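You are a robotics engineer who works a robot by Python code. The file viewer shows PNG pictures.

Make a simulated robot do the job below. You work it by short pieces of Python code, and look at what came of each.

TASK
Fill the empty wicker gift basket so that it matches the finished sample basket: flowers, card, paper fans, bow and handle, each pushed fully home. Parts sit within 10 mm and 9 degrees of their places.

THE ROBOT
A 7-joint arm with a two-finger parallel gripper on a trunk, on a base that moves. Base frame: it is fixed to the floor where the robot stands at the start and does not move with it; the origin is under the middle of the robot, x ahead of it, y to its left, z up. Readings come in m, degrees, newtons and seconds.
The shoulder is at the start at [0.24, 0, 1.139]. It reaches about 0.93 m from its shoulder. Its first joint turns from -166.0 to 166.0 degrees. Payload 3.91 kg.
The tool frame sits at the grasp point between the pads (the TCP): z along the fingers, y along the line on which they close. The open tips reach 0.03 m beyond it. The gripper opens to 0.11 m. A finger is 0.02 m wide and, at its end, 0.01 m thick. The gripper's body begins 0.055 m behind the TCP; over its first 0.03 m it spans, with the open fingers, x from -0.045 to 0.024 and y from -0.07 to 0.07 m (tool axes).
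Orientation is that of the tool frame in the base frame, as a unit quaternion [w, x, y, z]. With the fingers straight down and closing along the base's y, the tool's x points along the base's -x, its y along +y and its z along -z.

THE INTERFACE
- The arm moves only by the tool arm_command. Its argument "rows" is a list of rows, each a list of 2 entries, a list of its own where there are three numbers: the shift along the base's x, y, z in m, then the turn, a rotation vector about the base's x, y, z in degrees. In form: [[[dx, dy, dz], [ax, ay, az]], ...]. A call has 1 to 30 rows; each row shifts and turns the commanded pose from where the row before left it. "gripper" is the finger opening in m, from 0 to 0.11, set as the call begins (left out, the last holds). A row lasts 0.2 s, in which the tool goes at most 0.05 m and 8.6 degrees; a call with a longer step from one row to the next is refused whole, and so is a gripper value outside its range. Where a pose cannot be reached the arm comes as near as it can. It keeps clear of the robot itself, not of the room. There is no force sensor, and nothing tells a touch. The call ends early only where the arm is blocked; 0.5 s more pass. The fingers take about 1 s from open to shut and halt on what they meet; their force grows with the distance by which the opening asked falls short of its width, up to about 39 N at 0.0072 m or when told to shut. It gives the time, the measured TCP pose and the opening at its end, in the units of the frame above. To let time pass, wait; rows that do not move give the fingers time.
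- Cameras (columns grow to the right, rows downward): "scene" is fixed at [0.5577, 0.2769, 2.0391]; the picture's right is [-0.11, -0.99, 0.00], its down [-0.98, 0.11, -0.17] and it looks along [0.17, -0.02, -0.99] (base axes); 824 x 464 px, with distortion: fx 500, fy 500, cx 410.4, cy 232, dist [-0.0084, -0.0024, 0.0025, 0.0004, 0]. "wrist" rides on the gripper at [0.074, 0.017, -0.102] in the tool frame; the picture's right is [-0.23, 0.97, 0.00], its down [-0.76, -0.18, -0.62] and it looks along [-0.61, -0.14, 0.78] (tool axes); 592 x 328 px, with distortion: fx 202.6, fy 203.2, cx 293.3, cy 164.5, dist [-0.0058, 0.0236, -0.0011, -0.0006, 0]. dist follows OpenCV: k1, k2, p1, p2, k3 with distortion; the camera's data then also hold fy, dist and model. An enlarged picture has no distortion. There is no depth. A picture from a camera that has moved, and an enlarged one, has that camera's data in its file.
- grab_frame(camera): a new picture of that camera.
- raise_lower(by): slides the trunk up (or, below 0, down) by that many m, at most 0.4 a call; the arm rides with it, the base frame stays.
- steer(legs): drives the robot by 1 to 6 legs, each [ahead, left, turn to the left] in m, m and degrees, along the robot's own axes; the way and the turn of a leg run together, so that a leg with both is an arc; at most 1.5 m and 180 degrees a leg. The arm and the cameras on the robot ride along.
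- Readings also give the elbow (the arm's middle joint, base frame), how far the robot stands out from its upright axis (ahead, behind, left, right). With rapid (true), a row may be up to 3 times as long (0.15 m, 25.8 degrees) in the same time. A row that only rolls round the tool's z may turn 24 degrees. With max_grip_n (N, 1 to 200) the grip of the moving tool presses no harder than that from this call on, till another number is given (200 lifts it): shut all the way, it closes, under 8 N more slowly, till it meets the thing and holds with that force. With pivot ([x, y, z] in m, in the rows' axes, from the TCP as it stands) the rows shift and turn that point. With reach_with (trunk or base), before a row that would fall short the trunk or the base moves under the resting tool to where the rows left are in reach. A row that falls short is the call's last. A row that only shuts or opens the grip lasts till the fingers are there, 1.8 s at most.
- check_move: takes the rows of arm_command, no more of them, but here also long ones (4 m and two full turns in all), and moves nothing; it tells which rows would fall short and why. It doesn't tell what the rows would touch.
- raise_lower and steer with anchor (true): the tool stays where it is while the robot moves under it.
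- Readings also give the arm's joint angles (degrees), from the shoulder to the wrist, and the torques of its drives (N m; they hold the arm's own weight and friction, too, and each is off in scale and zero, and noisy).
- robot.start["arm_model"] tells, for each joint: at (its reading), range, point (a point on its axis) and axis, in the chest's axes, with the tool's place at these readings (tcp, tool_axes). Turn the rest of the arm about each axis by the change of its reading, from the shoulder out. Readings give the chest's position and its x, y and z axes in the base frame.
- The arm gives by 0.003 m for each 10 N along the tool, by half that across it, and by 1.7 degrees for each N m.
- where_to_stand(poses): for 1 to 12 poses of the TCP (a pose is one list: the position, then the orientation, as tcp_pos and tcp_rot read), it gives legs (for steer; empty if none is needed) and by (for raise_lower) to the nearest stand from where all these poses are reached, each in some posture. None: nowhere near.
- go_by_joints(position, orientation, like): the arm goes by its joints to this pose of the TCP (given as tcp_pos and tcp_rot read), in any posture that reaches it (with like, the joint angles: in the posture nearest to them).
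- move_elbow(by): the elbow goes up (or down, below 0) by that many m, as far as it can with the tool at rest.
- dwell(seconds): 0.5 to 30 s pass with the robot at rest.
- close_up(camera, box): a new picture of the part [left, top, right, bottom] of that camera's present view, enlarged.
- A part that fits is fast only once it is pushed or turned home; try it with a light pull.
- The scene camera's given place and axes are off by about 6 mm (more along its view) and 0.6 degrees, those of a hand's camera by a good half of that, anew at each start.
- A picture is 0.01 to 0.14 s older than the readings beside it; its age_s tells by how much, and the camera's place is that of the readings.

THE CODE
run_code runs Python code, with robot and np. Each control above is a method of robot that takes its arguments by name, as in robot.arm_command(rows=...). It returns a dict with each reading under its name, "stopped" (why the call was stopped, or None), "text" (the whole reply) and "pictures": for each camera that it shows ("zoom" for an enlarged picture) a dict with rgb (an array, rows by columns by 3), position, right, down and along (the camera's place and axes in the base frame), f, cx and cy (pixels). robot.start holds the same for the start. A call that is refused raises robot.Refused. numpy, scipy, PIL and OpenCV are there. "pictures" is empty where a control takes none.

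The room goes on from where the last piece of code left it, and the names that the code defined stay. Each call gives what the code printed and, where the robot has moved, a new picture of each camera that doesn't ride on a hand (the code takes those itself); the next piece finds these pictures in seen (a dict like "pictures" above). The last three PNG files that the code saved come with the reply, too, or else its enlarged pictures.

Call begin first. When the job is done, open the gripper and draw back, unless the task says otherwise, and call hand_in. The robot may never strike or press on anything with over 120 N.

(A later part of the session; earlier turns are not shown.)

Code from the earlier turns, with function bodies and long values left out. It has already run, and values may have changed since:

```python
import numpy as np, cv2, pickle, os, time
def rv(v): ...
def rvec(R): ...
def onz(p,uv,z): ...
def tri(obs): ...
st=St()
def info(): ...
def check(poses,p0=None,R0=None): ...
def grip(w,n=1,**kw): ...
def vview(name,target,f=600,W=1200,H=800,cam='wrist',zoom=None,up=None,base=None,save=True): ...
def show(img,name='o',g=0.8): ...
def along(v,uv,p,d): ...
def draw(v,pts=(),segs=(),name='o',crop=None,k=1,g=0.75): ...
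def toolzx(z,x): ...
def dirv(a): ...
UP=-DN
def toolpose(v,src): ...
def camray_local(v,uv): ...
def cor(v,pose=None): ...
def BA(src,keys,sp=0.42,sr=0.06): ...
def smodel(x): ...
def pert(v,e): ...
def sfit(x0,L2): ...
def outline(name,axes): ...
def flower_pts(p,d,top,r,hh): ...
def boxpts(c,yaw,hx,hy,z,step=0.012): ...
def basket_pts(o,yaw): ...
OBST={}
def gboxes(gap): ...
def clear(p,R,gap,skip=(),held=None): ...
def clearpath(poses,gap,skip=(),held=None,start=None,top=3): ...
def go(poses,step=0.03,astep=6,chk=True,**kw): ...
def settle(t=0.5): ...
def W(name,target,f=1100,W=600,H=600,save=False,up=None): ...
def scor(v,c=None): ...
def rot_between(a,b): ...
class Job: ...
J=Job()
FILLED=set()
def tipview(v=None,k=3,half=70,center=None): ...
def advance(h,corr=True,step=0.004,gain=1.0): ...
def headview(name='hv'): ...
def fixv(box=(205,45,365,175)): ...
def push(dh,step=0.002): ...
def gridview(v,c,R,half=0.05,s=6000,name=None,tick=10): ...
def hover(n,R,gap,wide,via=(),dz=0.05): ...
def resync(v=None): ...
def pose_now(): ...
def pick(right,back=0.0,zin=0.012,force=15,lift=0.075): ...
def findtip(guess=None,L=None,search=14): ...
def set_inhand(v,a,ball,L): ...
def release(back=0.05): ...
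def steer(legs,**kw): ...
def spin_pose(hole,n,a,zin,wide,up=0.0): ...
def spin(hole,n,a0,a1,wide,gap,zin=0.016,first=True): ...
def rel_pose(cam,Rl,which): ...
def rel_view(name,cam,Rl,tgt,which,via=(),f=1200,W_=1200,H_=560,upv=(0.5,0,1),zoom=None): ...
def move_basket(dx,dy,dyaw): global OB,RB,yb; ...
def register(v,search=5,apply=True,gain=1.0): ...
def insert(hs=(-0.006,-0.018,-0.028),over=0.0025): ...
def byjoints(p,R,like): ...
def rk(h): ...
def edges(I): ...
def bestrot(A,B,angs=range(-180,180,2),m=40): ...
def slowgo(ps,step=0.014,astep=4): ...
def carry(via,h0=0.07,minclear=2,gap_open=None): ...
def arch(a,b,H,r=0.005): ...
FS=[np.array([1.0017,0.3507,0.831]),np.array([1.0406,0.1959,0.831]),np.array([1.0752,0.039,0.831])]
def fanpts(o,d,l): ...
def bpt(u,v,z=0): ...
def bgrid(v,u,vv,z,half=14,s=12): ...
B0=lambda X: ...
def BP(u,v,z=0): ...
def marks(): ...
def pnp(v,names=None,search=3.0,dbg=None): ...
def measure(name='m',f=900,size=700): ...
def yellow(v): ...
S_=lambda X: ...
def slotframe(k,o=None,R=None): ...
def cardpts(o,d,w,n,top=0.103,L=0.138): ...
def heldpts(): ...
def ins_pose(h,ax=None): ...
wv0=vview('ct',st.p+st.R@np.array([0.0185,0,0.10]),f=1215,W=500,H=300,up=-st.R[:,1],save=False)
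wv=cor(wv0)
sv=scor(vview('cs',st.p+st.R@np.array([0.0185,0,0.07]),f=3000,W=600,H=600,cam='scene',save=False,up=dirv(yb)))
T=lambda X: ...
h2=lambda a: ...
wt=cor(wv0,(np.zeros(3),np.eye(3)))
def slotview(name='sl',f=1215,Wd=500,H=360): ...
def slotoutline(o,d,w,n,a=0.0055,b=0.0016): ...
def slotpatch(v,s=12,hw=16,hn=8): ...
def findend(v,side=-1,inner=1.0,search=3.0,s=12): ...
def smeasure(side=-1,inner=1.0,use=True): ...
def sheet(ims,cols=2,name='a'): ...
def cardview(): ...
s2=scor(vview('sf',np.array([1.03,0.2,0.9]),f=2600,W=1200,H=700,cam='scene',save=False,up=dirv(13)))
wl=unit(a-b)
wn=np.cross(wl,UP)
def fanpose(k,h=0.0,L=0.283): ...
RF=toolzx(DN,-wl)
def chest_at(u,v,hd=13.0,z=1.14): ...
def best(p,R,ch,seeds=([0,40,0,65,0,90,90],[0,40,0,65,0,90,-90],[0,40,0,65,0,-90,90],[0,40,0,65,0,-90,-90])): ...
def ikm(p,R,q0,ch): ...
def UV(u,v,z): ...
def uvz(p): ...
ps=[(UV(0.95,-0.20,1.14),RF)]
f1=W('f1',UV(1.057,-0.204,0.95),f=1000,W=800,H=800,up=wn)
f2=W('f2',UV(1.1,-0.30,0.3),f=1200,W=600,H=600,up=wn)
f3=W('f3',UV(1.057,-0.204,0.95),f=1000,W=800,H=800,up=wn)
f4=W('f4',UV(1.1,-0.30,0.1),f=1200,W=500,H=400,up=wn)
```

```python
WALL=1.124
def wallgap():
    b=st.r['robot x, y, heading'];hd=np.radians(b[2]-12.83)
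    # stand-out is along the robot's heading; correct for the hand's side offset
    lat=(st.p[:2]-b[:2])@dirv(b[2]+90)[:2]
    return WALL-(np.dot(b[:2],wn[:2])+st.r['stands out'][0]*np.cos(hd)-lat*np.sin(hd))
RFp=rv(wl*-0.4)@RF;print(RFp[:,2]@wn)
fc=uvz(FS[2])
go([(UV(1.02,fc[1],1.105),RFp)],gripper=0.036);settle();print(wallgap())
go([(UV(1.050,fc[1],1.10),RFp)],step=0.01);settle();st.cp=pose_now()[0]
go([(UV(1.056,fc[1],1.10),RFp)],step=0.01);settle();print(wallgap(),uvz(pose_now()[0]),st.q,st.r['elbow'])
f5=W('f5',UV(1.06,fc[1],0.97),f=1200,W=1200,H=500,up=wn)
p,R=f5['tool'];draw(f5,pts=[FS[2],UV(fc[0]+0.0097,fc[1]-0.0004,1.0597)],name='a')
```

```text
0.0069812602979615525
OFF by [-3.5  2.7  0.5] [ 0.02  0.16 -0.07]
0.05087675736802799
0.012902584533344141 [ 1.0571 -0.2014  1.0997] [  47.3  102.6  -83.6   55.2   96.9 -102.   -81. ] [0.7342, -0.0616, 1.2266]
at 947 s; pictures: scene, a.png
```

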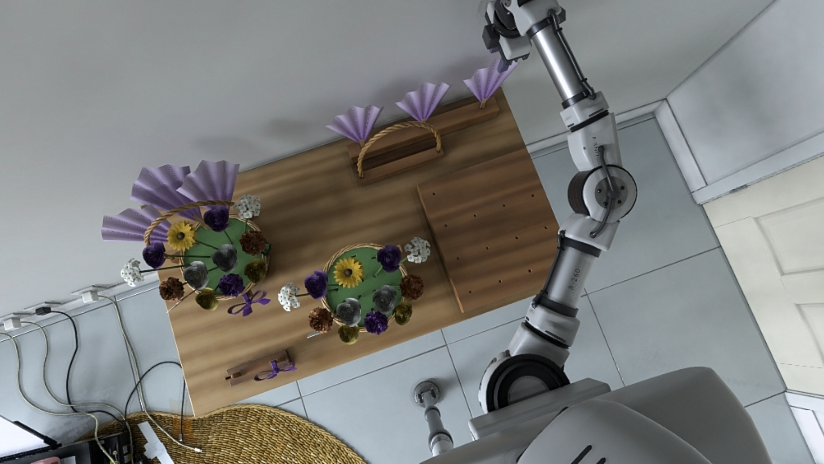

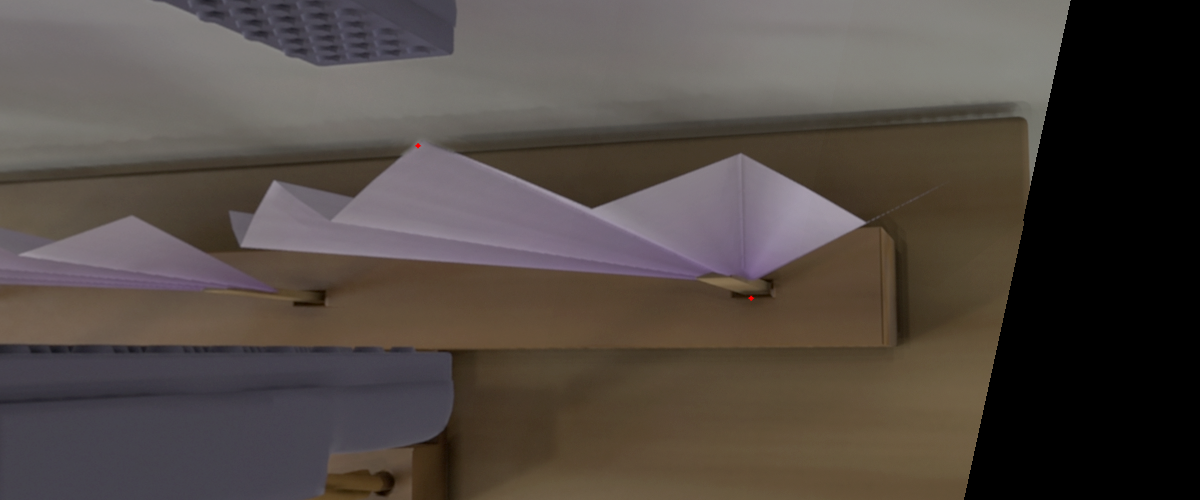

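```python
print('slot',uvz(onz(f5,(753,289),0.832)),'top',uvz(onz(f5,(422,143),1.0597)))
OBST.pop('fan2',None)
def fanview(name='fv'):
    return W(name,st.p+st.R@np.array([0.005,0,0.14]),f=1200,W=1100,H=330,up=-st.R[:,1])
st.cp=f5['tool'][0].copy()
go([(UV(1.058,fc[1],1.05),RFp)],step=0.008,chk=False);settle();st.cp=pose_now()[0];print(wallgap(),uvz(st.cp))
go([(UV(1.060,fc[1],1.035),RFp)],step=0.006,chk=False);settle();p0,R0=pose_now();print(wallgap(),uvz(p0),rvec(R0@RFp.T))
a=fanview('fa');grip(0.0,max_grip_n=6);settle(0.8);g0=st.gap;b=fanview('fb');grip(0.0,max_grip_n=25);settle();c=fanview('fc')
print(g0,st.gap,uvz(c['tool'][0]),wallgap());sheet([draw(x,name=None) for x in (a,b,c)],cols=1)
```

```text
slot [ 1.0597 -0.2016  0.832 ] top [ 1.067  -0.2018  1.0597]
0.010901813764172097 [ 1.0584 -0.2015  1.0522]
0.00890163416155132 [ 1.0607 -0.2005  1.0339] [ 0.1402  0.1555 -0.1056]
0.0087 0.0084 [ 1.0602 -0.2013  1.0341] 0.008908076165150103
at 955 s; pictures: scene, a.png
```

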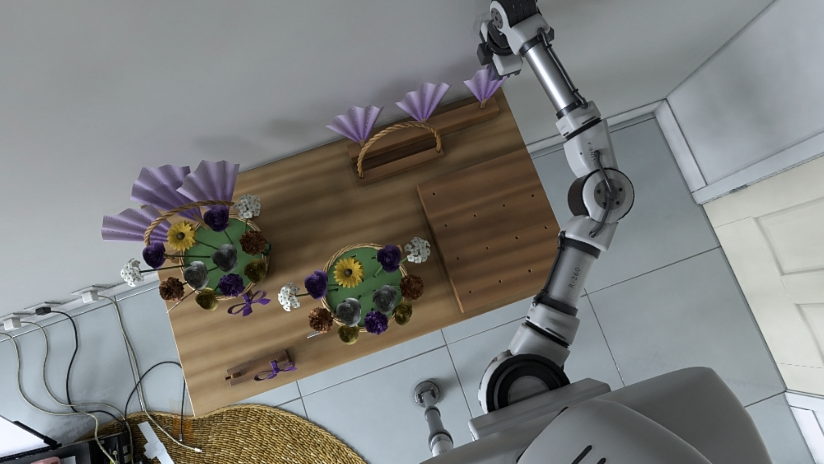

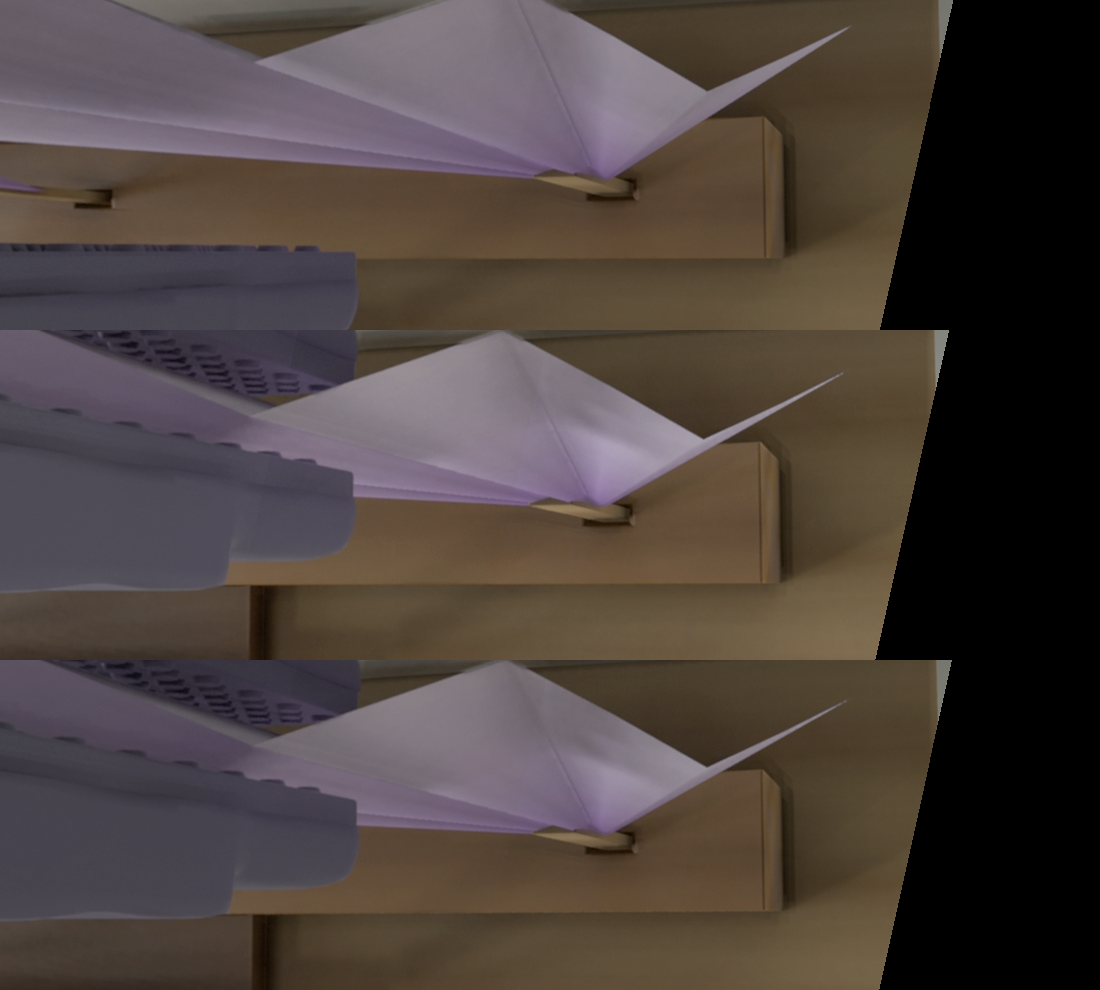

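```python
J.held_gap=st.gap;J.name='fan';J.gp=c['tool'];c0=st.cp.copy();ims=[]
for h in (0.015,0.035,0.058):
    go([(c0-RFp[:,2]*h-wn*0.0008,RFp)],step=0.005,chk=False);settle()
    v=fanview();ims.append(draw(v,name=None,crop=(200,0,900,330)));print(h,st.gap,uvz(v['tool'][0]),wallgap(),st.q)
sheet(ims,cols=2)
```

```text
0.015 0.0084 [ 1.0586 -0.1998  1.0484] 0.010896703706579025 [ 48.6  99.9 -87.   58.9  96.9 -97.4 -79.5]
0.035 0.0084 [ 1.0588 -0.2     1.0688] 0.010899333541827483 [ 47.9 101.2 -85.9  57.3  97.2 -99.2 -80.2]
0.058 0.0084 [ 1.0584 -0.1997  1.0918] 0.010898348264242186 [  47.3  102.7  -84.5   55.6   97.4 -101.1  -80.8]
at 960 s; pictures: scene, a.png
```

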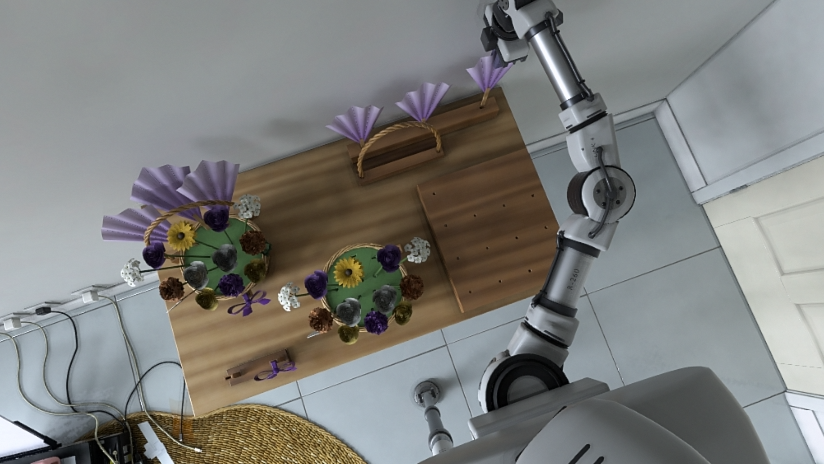

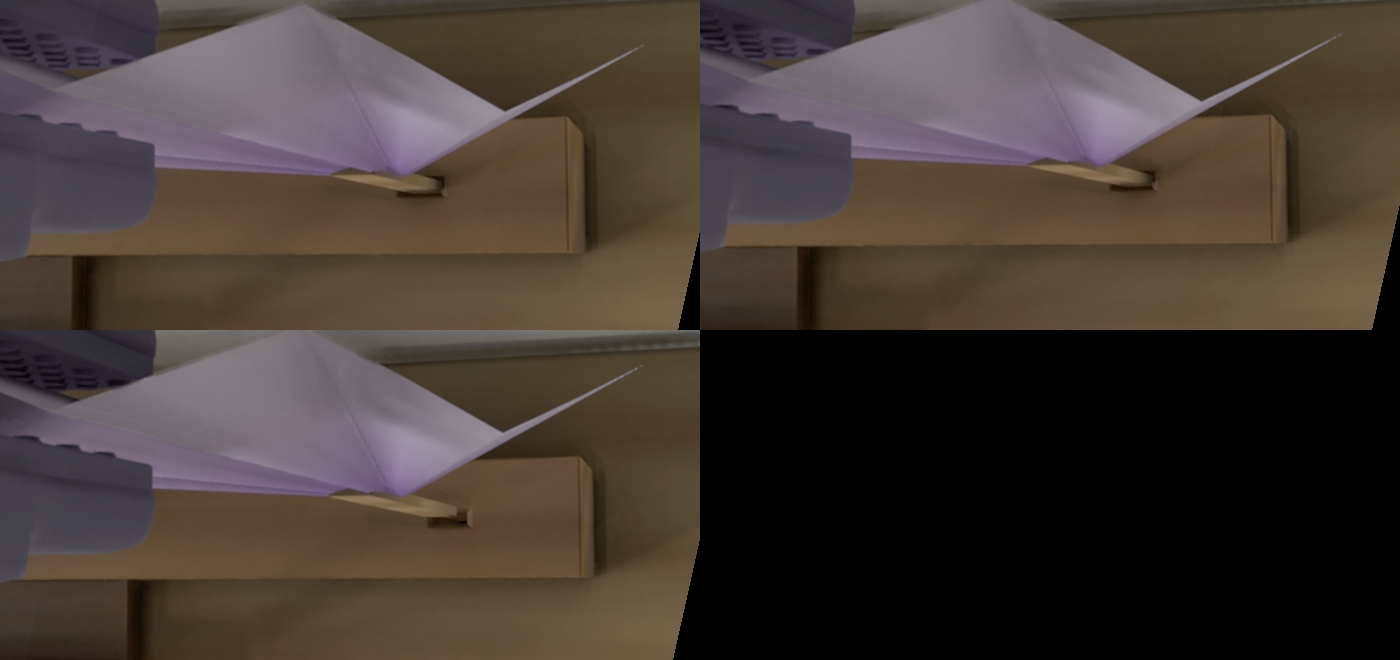

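```python
src='''
def fanlocal(top=-0.025):
    # points of a held fan in the tool frame (top vertex at z=top)
    V=[(0,228.7),(20,217.5),(38.5,205.3),(55.8,192),(68,177)];P=[]
    for x,z in V:
        for s in ((1,-1) if x else (1,)):
            for t in np.linspace(0.05,1,14): P.append([s*x*t/1000,0,top+(228.7-(40+(z-40)*t))/1000,0.001+0.0035*t])
    return np.array(P)
def heldpts():
    P=fanlocal(J.top);S=[np.r_[J.tip+[t,0,-s],0.0013] for s in np.arange(0.001,0.1,0.005) for t in (-0.004,0.004)]
    return np.r_[P,S]
def setslot(k):
    o,d,w,n=slotframe(k);J.ax=(o,d);J.w=w;J.n=n;J.hole=k;J.R0=toolzx(-d,-w);J.Rins=J.R0@J.Rp.T;J.soff=np.zeros(3)
'''
open('lib16.py','w').write(src);exec(src)
J.top=1.0341-1.0597;J.tip=np.array([0,0.001,0.243]);J.Rp=np.eye(3);setslot('fL')
pa=st.cp+UP*0.02;pb=UV(0.90,-0.19,1.12)
pc=UV(0.83,0.0,0.885)-J.Rins@J.tip
ps=[(pa,RFp),(pb,RF),(pc,J.Rins)]
print(clearpath(ps,0.0084,held=heldpts()),check(ps))
print(check(ps+[(UV(0.84,0.2,0.90)-J.Rins@J.tip,J.Rins),ins_pose(0.025),ins_pose(-0.035)]))
```

```text
[(24.2, 'fan1', 'held', 0), (39.5, 'rack', 'held', 2), (89.4, 'handle', 'tipB', 2)] every row is in reach
every row is in reach
at 960 s; pictures: scene
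```

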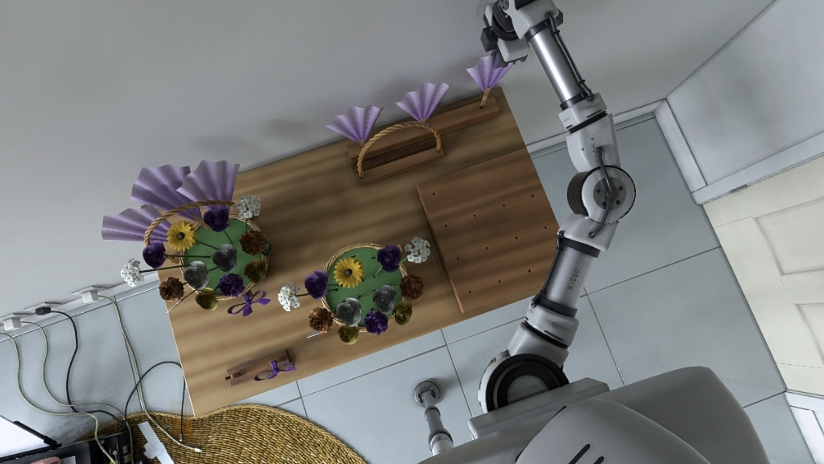

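```python
slowgo(ps);settle();info()
def twoviews():
    global wv0,wv,sv,wt
    wv0=vview('ct',st.p+st.R@np.array([0.0,0,0.19]),f=1215,W=300,H=140,up=-st.R[:,1],save=False);wv=cor(wv0);wt=cor(wv0,(np.zeros(3),np.eye(3)))
    sv=scor(vview('cs',st.p+st.R@np.array([0,0,0.195]),f=3000,W=300,H=300,cam='scene',save=False,up=wn))
    p,R=wv['tool'];pts=[p+R@(J.tip+[x,0,0]) for x in (-0.0048,0.0048)]+[p+R@np.array([x,J.tip[1],J.top+0.172]) for x in (-0.0048,0.0048)]
    draw(wv,pts=pts,k=4,name='a');draw(sv,pts=pts,k=3,name='b')
twoviews()
```

```text
t 968.8 tcp [0.858  0.2654 1.1064] z [-0.1862 -0.3294 -0.9256] x [ 0.2242 -0.9315  0.2864] gap 0.0084 
 q [  37.3  112.5  -87.5   94.5  116.6 -112.5  -30.4] elbow [0.7442, 0.0056, 1.2777] base [0.1917, 0.0639, 12.3] chest z 1.1406
at 969 s; pictures: scene, a.png, b.png
```

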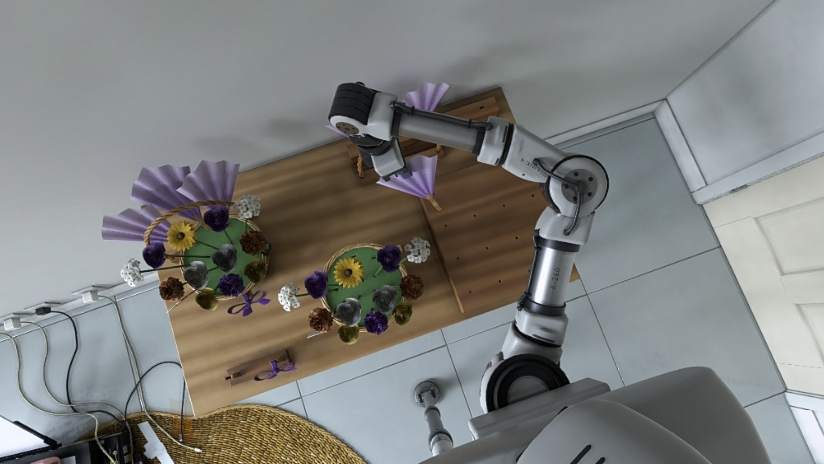

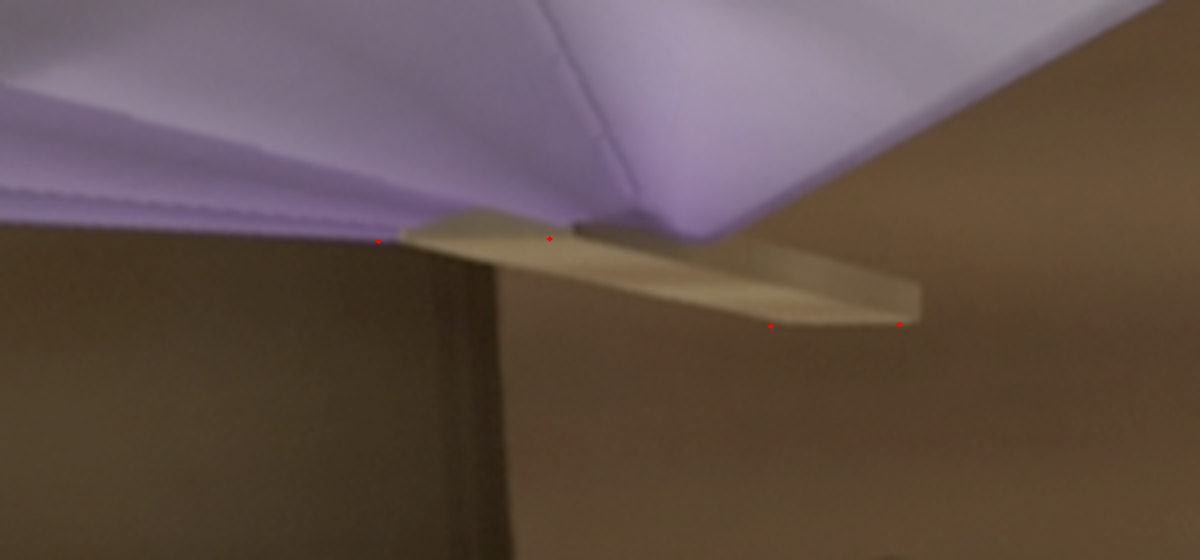

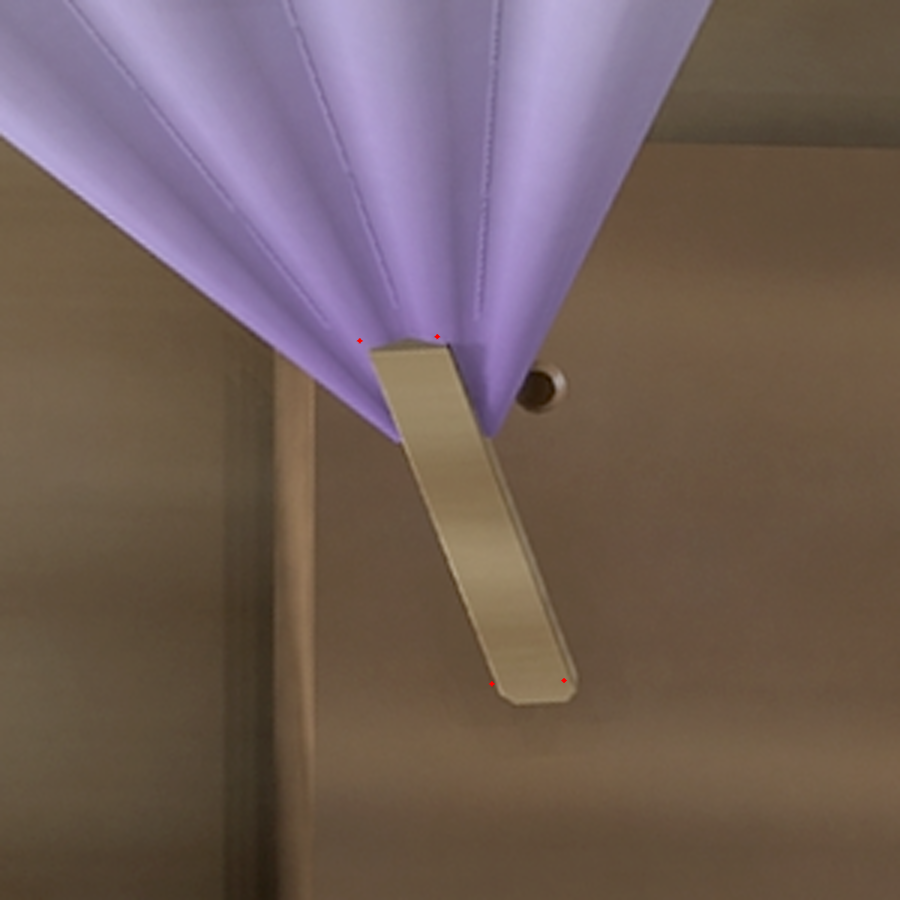

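```python
p,R=wv['tool'];T=lambda X:(R.T@(X-p)*1000).round(1)
hk=lambda a,k:(np.array(a)+0.5)/k-0.5
for nme,a,b in [('shoulderR',(920,320),(576,693)),('tipL',(785,324),(514,703)),('topR',(573,236),(447,349)),('topL',(400,237),(371,350))]:
    X,r=tri([(wv,hk(a,4)),(sv,hk(b,3))]);print(nme,T(X),r.round(2))
for z in (0.243,0.246): print([(onz(wt,hk(a,4),z)*1000).round(1) for a in [(921,284),(921,320),(785,324)]])
print([(onz(wt,hk(a,4),0.1475)*1000).round(1) for a in [(573,236),(400,237)]])
```

```text
shoulderR [  5.5   0.4 248.2] [0.13 0.13]
tipL [ -4.    0.7 249.4] [1.12 1.12]
topR [  5.2   0.6 150.4] [0.15 0.15]
topL [ -4.2   0.7 149.5] [0.29 0.29]
[array([  6.4,  -1.9, 243. ]), array([  6.4,   0.7, 243. ]), array([ -3.7,   0.9, 243. ])]
[array([  5.8,  -2.1, 246. ]), array([  5.8,   0.5, 246. ]), array([ -4.4,   0.7, 246. ])]
[array([  5.8,   0.8, 147.5]), array([ -3.9,   0.7, 147.5])]
at 969 s; pictures: none, as the robot has not moved
```

```python
J.tip=np.array([0.0009,-0.0008,0.2485]);J.top=-0.024
tp=lambda X:(X-J.Rins@J.tip,J.Rins)
ps=[tp(UV(0.835,0.10,0.898)),tp(UV(0.825,0.25,0.898)),ins_pose(0.025)]
print(uvz(J.ax[0]),clearpath(ps,0.0084,held=heldpts(),top=5),check(ps))
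print(clearpath([ins_pose(-0.035)],0.03,held=heldpts(),start=ps[-1],skip=['h:basket'],top=5))
slowgo(ps);settle();info()
v=cor(slotview());o,d=J.ax;p,R=v['tool'];tip=p+R@J.tip;print('tip',np.array([J.w,J.n,d])@(tip-o)*1000)
a=draw(v,k=2,name='a');b=draw(v,segs=slotoutline(o,d,J.w,J.n),crop=(170,120,330,240),k=6,name='b')
```

```text
[0.7752 0.2664 0.8697] [(12.6, 'basket', 'held', 2), (41.6, 'rack', 'held', 0), (44.6, 'p_B2', 'held', 2), (46.6, 'p_B1', 'held', 2), (49.1, 's_B5', 'held', 1)] every row is in reach
[(34.4, 'p_B2', 'tipA', 0), (39.3, 's_M4', 'held', 0), (39.5, 'p_B1', 'held', 0), (47.5, 'p_B3', 'held', 0), (61.4, 's_B5', 'body', 0)]
t 975.2 tcp [0.749  0.524  1.1199] z [-0.1862 -0.3294 -0.9256] x [ 0.2242 -0.9315  0.2864] gap 0.0084 
 q [  -2.7  112.1  -93.3   73.   123.1 -112.9  -10.9] elbow [0.7444, 0.2335, 1.2746] base [0.1917, 0.0639, 12.3] chest z 1.1404
tip [ 1.7317  2.6733 23.4459]
at 975 s; pictures: scene, a.png, b.png
```

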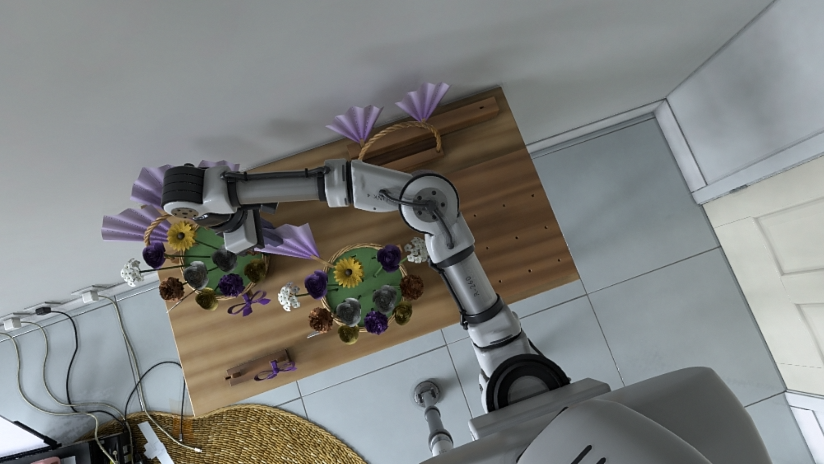

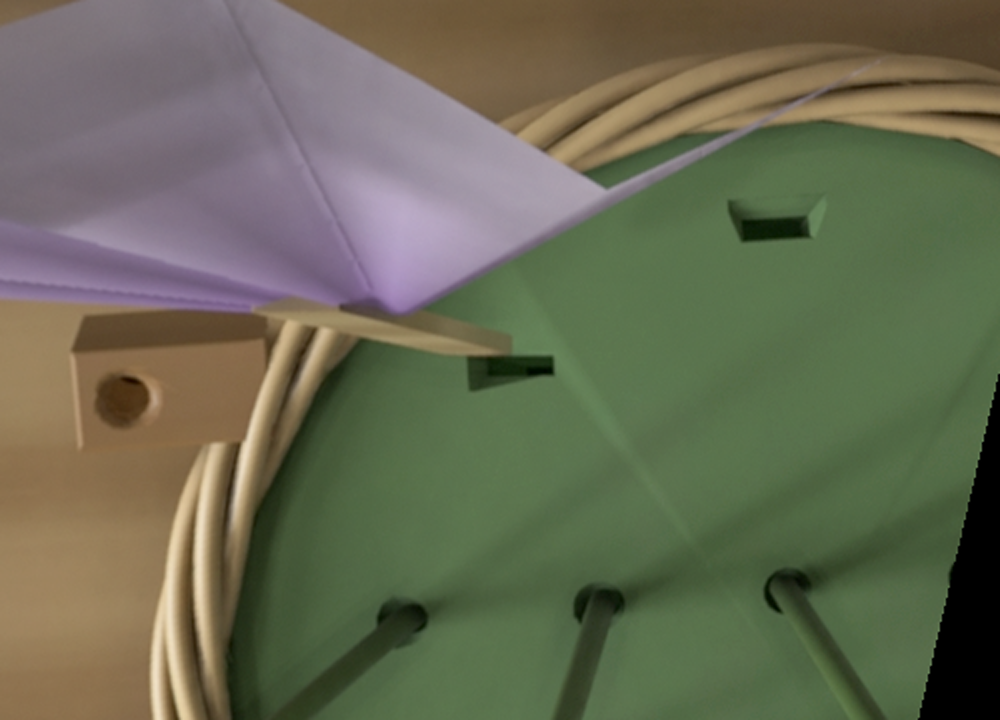

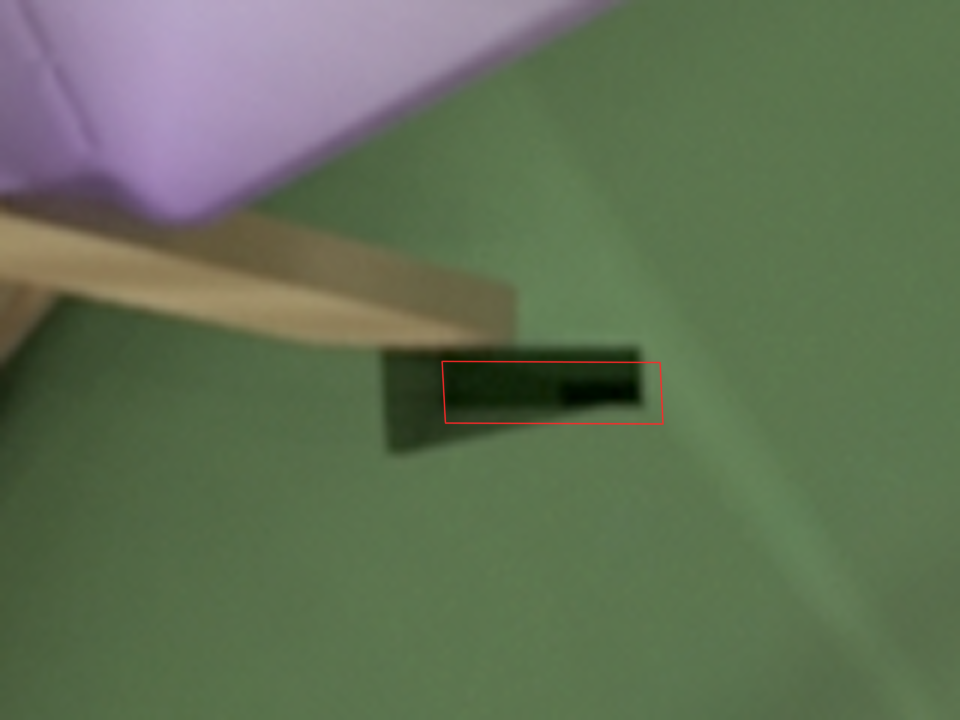

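```python
_sm=smeasure
def smeasure(side=-1,inner=1.0,use=True):
    _sm(side,inner,use);v=J.m['v'];p,R=v['tool'];o,d=J.ax
    pts=[p+R@(J.tip+[0.0049,y,-0.0022]) for y in (-0.0013,0.0013)]
    return draw(v,pts=pts,segs=slotoutline(o,d,J.w,J.n,0.0054,0.0015),crop=(60,55,180,125),k=5,name=None)
J.bias=(J.w*0.2+J.n*0.15)/1000
ims=[smeasure()];st.cp=J.m['p']-J.soff;st.cR=J.m['R'].copy()
for h in (0.015,0.009,0.005):
    advance(h,gain=0.8);ims.append(smeasure())
sheet(ims);print(st.q)
```

```text
sc 1.15 off(w,n) -1.0 -0.8 | h 23.4 lat(w,n) 0.75 1.92 ang [-0.   0.2  0.2] | lag -1.6 gap 8.4
sc 1.16 off(w,n) -1.1 -0.2 | h 15.7 lat(w,n) 0.27 0.68 ang [-0.   0.2  0.2] | lag 0.7 gap 8.4
sc 1.10 off(w,n) 0.7 -1.2 | h 8.9 lat(w,n) -0.08 -1.19 ang [-0.1 -0.2 -0.4] | lag 0.6 gap 8.4
sc 1.04 off(w,n) -0.5 -1.1 | h 4.8 lat(w,n) 0.26 0.10 ang [ 0.  0. -0.] | lag 0.4 gap 8.4
[  -1.1  111.9  -94.2   76.4  123.6 -110.6  -10.1]
at 979 s; pictures: scene, a.png
```

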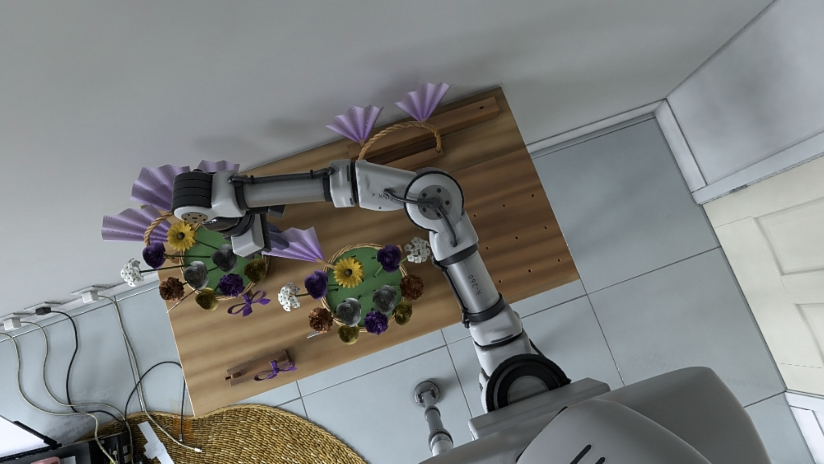

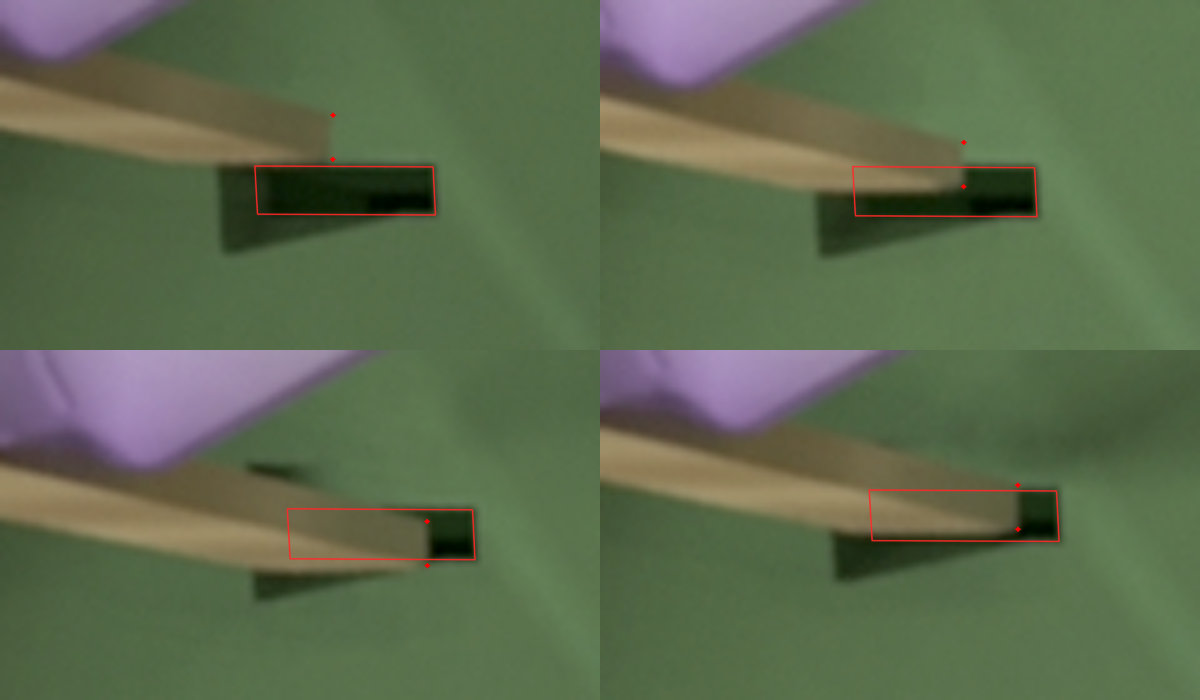

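```python
ims=[]
for h in (0.0,-0.005,-0.012):
    advance(h,gain=0.5 if h>-0.001 else 0.2);ims.append(smeasure(inner=0.8,use=h>-0.001));print('   tq',st.tq)
    if J.m['h']-h>0.002: print('LAG');break
sheet(ims)
```

```text
sc 0.97 off(w,n) -0.3 -1.3 | h 0.6 lat(w,n) 0.62 0.85 ang [-0. -0. -0.] | lag 1.0 gap 8.4
   tq [ 0.01 17.33  8.92 -2.88  0.18 -0.37 -0.05]
sc 0.00 off(w,n) -0.3 -1.3 | h -6.0 lat(w,n) 0.06 0.22 ang [-0.1  0.   0. ] | lag 0.1 gap 8.4
   tq [ 0.19 17.4   9.28 -3.21  0.19 -0.33 -0.03]
sc 0.00 off(w,n) -0.3 -1.3 | h -11.7 lat(w,n) -0.07 -1.35 ang [-0.  0. -0.] | lag 0.3 gap 8.4
   tq [-0.24 17.41  9.02 -2.87  0.29 -0.4  -0.01]
at 983 s; pictures: scene, a.png
```

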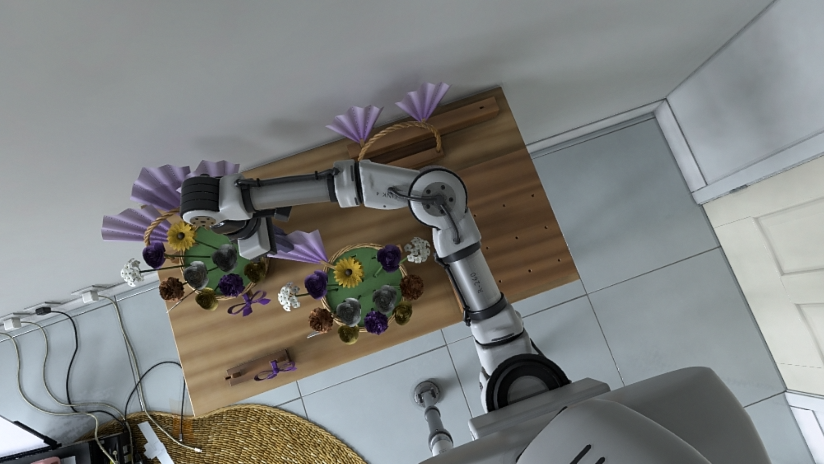

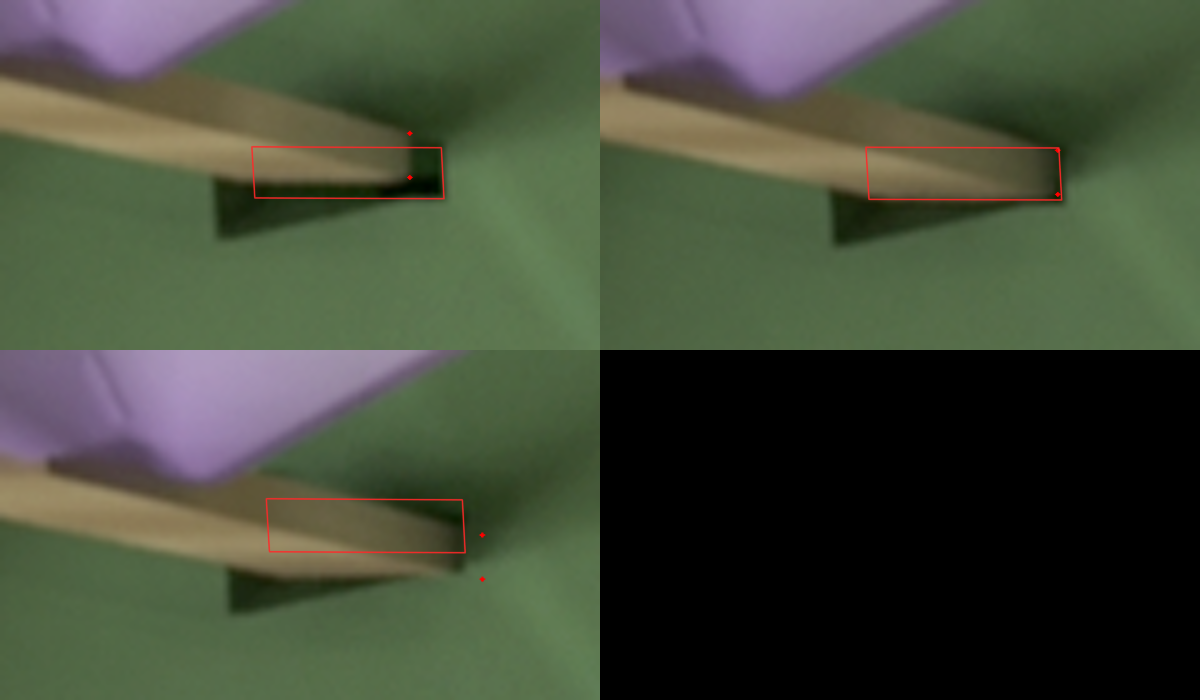

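```python
def fanfix():
    v0=vview('cv',st.p+st.R@np.array([0.01,0,0.14]),f=1215,W=600,H=300,up=-st.R[:,1],save=False);v=cor(v0,(np.zeros(3),np.eye(3)))
    return draw(v,pts=[J.tip+[x,0.0015,-0.1] for x in (-0.0049,0.0049)],name=None)
def seat(hs=(-0.02,-0.029),maxlag=0.0028,view=fanfix):
    ims=[];o,d=J.ax;J.bias=np.zeros(3)
    for h in hs:
        advance(h,gain=0.15);smeasure(use=False);print('   tq',st.tq)
        if J.m['h']-h>0.002: print('LAG');sheet([view()]);return
    ims.append(view());l0=(J.m['p']-st.cp)@d
    for k in range(6):
        go([(st.cp-d*(0.003 if k==0 else 0.002),st.cR)],step=0.003,chk=False);settle()
        smeasure(use=False);lag=(J.m['p']-st.cp)@d-l0;print('   tq',st.tq)
        if lag>maxlag: break
    J.lag=lag;ims.append(view());sheet(ims)
J.soff=(-J.w*0.5-J.n*0.8)/1000
seat()
```

```text
sc 0.00 off(w,n) -0.5 -0.8 | h -20.1 lat(w,n) -1.01 0.40 ang [-0.  0. -0.] | lag 0.3 gap 8.4
   tq [-0.17 16.79  9.05 -2.82  0.19 -0.35 -0.11]
sc 0.00 off(w,n) -0.5 -0.8 | h -29.0 lat(w,n) 0.45 0.61 ang [ 0.  -0.  -0.1] | lag 0.3 gap 8.4
   tq [-0.21 16.91  9.04 -3.2   0.22 -0.35 -0.07]
sc 0.00 off(w,n) -0.5 -0.8 | h -33.0 lat(w,n) 0.84 1.04 ang [ 0.1 -0.1 -0. ] | lag -0.8 gap 8.4
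   tq [-0.11 16.56  9.12 -3.2   0.   -0.13 -0.05]
sc 0.00 off(w,n) -0.5 -0.8 | h -34.2 lat(w,n) 0.55 0.25 ang [ 0.1 -0.1 -0. ] | lag 0.1 gap 8.4
   tq [-0.43 16.19  8.72 -2.86  0.08 -0.16 -0.06]
sc 0.00 off(w,n) -0.5 -0.8 | h -34.2 lat(w,n) 0.57 0.03 ang [ 0.2 -0.1  0. ] | lag 2.1 gap 8.4
   tq [-0.46 14.49  7.69 -2.18  0.06 -0.1  -0.04]
sc 0.00 off(w,n) -0.5 -0.8 | h -35.1 lat(w,n) -0.13 1.22 ang [ 0.2  0.1 -0.1] | lag 3.2 gap 8.4
   tq [-0.04 13.21  5.86 -1.4   0.23  0.06 -0.05]
at 990 s; pictures: scene, a.png
```

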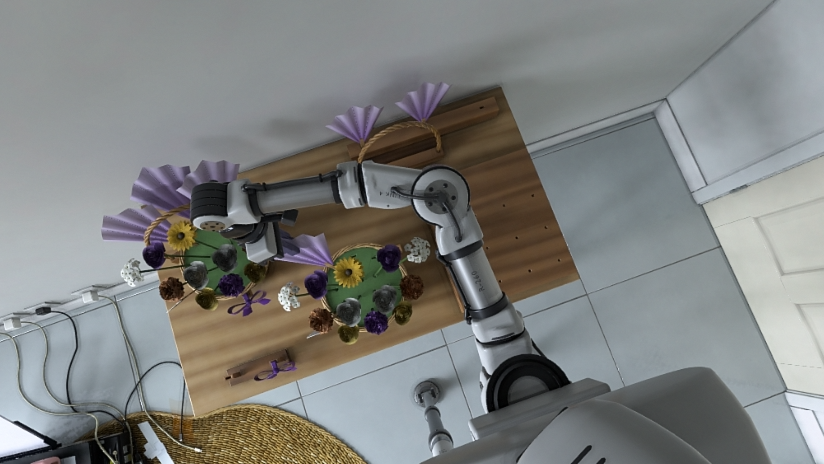

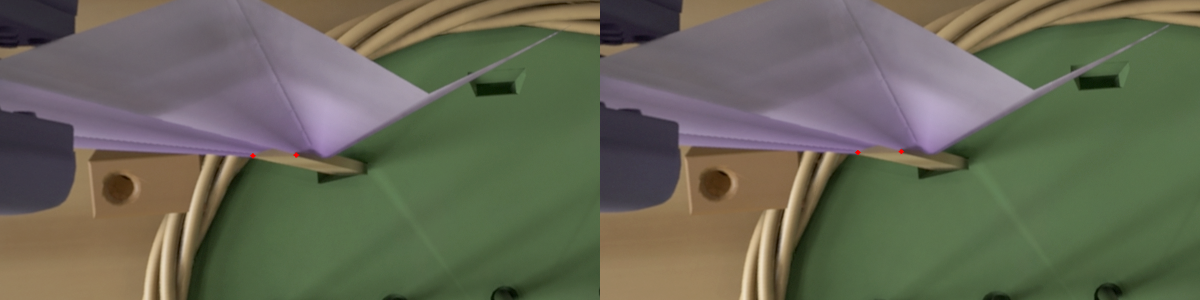

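```python
def fan_release(side=0.05,up=0.06):
    o,d=J.ax
    go([(st.cp+d*max(0,J.lag-0.0005),st.cR)],step=0.003,chk=False);settle()
    grip(0.036,max_grip_n=200);settle();a=fanfix()
    R=st.cR;ps=[(st.cp+d*up*0.6,R),(st.cp+d*up-J.w*side,R)];print(check(ps))
    go(ps,step=0.01);settle();b=fanfix();sheet([a,b])
    L=fanlocal(0.0);OBST['p_'+J.hole]=np.c_[o+d*0.238+L[:,:3]@J.R0.T,L[:,3]]
    FILLED.add(J.hole);info()
fan_release()
```

```text
every row is in reach
t 994.6 tcp [0.7588 0.4811 1.1353] z [-0.191  -0.3303 -0.9243] x [ 0.2291 -0.9307  0.2852] gap 0.0362 
 q [   4.8  114.3  -90.9   79.2  124.9 -113.4  -11.7] elbow [0.7499, 0.1902, 1.2878] base [0.1917, 0.0639, 12.3] chest z 1.1401
at 995 s; pictures: scene, a.png
```

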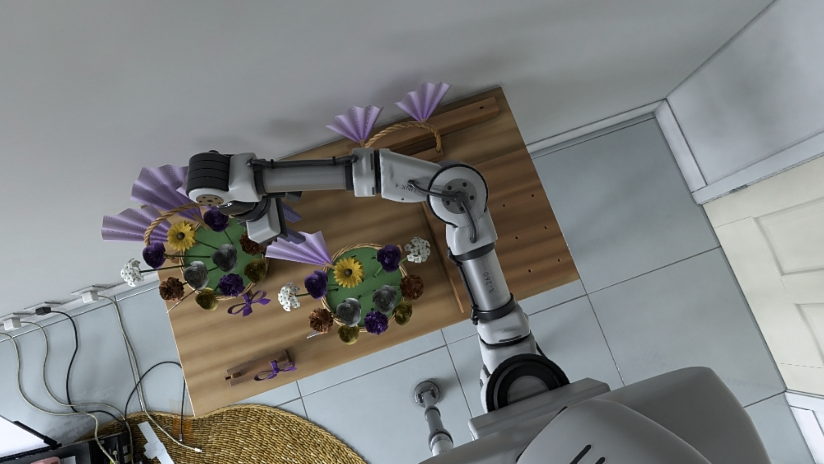

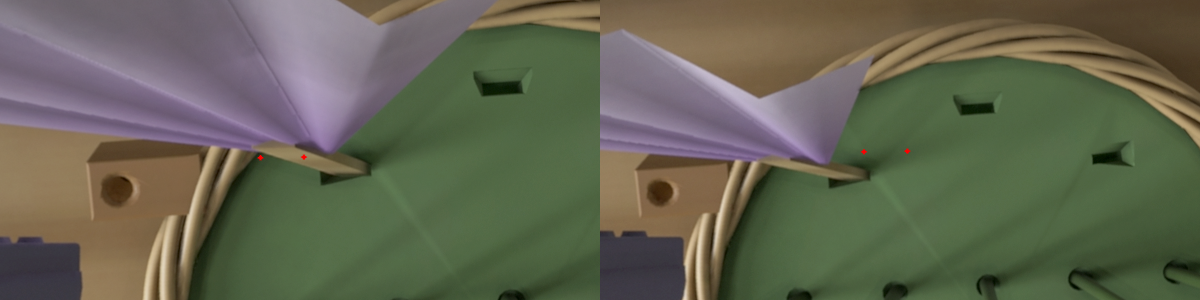

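```python
def fan_hover(i,via=()):
    fc=uvz(FS[i]);J.i=i
    ps=list(via)+[(UV(1.0,fc[1],1.12),RFp),(UV(1.03,fc[1],1.105),RFp)]
    cl=clearpath(ps,0.036);print(cl);assert cl[0][0]>5
    go(ps,step=0.025,gripper=0.036);settle();st.cp=pose_now()[0];print(wallgap())
    go([(UV(1.050,fc[1],1.10),RFp)],step=0.01);settle();st.cp=pose_now()[0]
    go([(UV(1.056,fc[1],1.10),RFp)],step=0.01);settle();print(wallgap(),uvz(pose_now()[0]),st.q,st.r['elbow'])
    v=W('f5',UV(1.06,fc[1],0.97),f=1200,W=1200,H=500,up=wn)
    draw(v,pts=[UV(1.0597,fc[1],0.832),UV(1.067,fc[1],1.0597)],name='a');return v
f5=fan_hover(1,[(UV(0.88,0.2,1.15),RF)])
```

```text
[(23.7, 'fan1', 'tipB', 2), (25.7, 'p_fL', 'tipA', 0), (54.0, 'handle', 'tipB', 1)]
0.03942817931747222
0.013414862917846992 [ 1.0562 -0.0403  1.0989] [  39.7  104.1  -84.2   68.   100.8 -100.2  -60.8] [0.7516, -0.0138, 1.2278]
at 1002 s; pictures: scene, a.png
```

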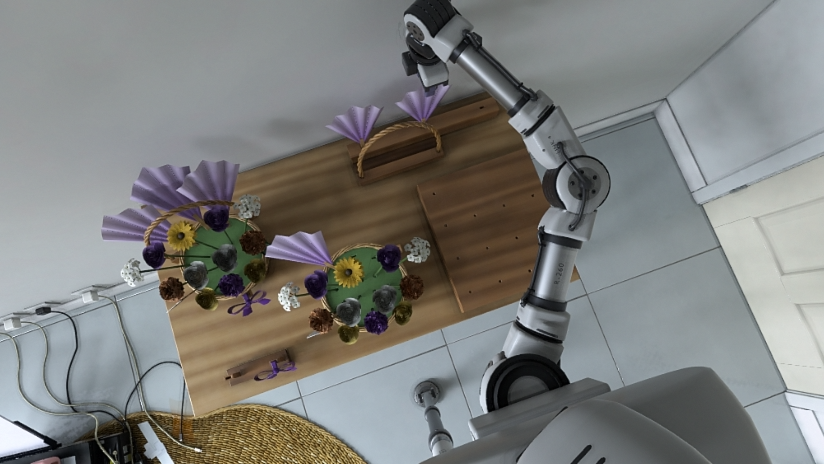

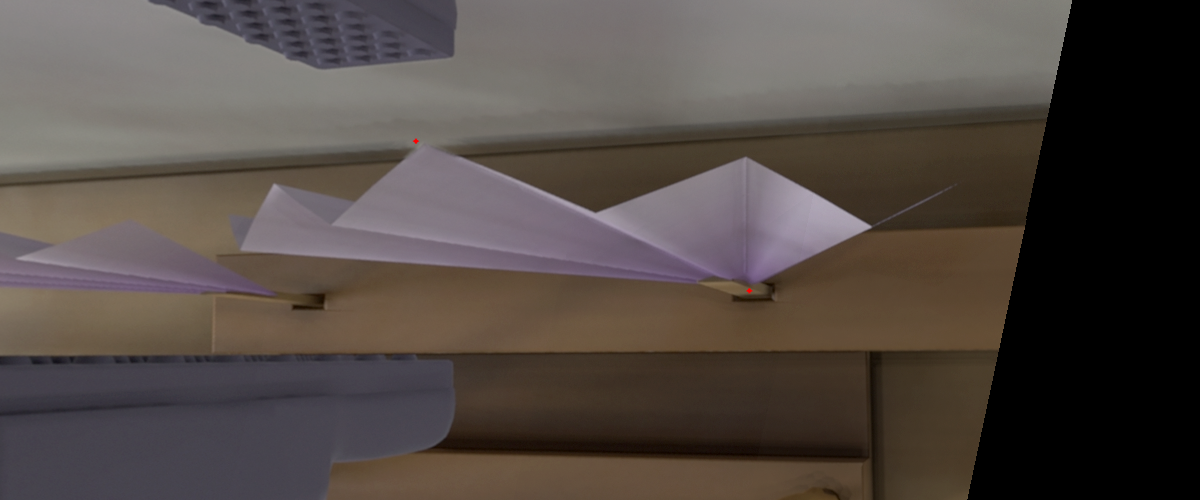

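```python
def fan_pick(v,toppx):
    t=uvz(onz(v,toppx,1.0597));print('top',t);vv=t[1]
    OBST.pop('fan%d'%J.i,None);st.cp=v['tool'][0].copy()
    go([(UV(1.058,vv,1.05),RFp)],step=0.008,chk=False);settle();st.cp=pose_now()[0];print(wallgap(),uvz(st.cp))
    go([(UV(1.060,vv,1.035),RFp)],step=0.006,chk=False);settle();print(wallgap())
    grip(0.0,max_grip_n=6);settle(0.8);g0=st.gap;grip(0.0,max_grip_n=25);settle();c=fanview('fc')
    print(g0,st.gap,uvz(c['tool'][0]),wallgap());ims=[draw(c,name=None,crop=(200,0,900,330))]
    assert 0.007<st.gap<0.0095
    J.held_gap=st.gap;J.gp=c['tool'];c0=st.cp.copy();J.top=J.gp[0][2]-1.0597+0.0016
    for h in (0.02,0.04,0.06):
        go([(c0-RFp[:,2]*h-wn*0.0008,RFp)],step=0.005,chk=False);settle()
        v=fanview();ims.append(draw(v,name=None,crop=(200,0,900,330)));print(h,st.gap,uvz(v['tool'][0]),wallgap())
    sheet(ims,cols=2);J.tip=np.array([0.0005,-0.0008,J.top+0.2725])
fan_pick(f5,(423,146))
```

```text
top [ 1.0662 -0.0411  1.0597]
0.01142084676393118 [ 1.0573 -0.0406  1.0506]
0.008428116554792586
0.0088 0.0086 [ 1.0613 -0.0411  1.0362] 0.00743157739532041
0.02 0.0086 [ 1.0601 -0.0402  1.0551] 0.009411364210182738
0.04 0.0086 [ 1.0594 -0.0403  1.0741] 0.010418898321058911
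0.06 0.0086 [ 1.0589 -0.0407  1.0942] 0.010419917655407618
at 1016 s; pictures: scene, a.png
```

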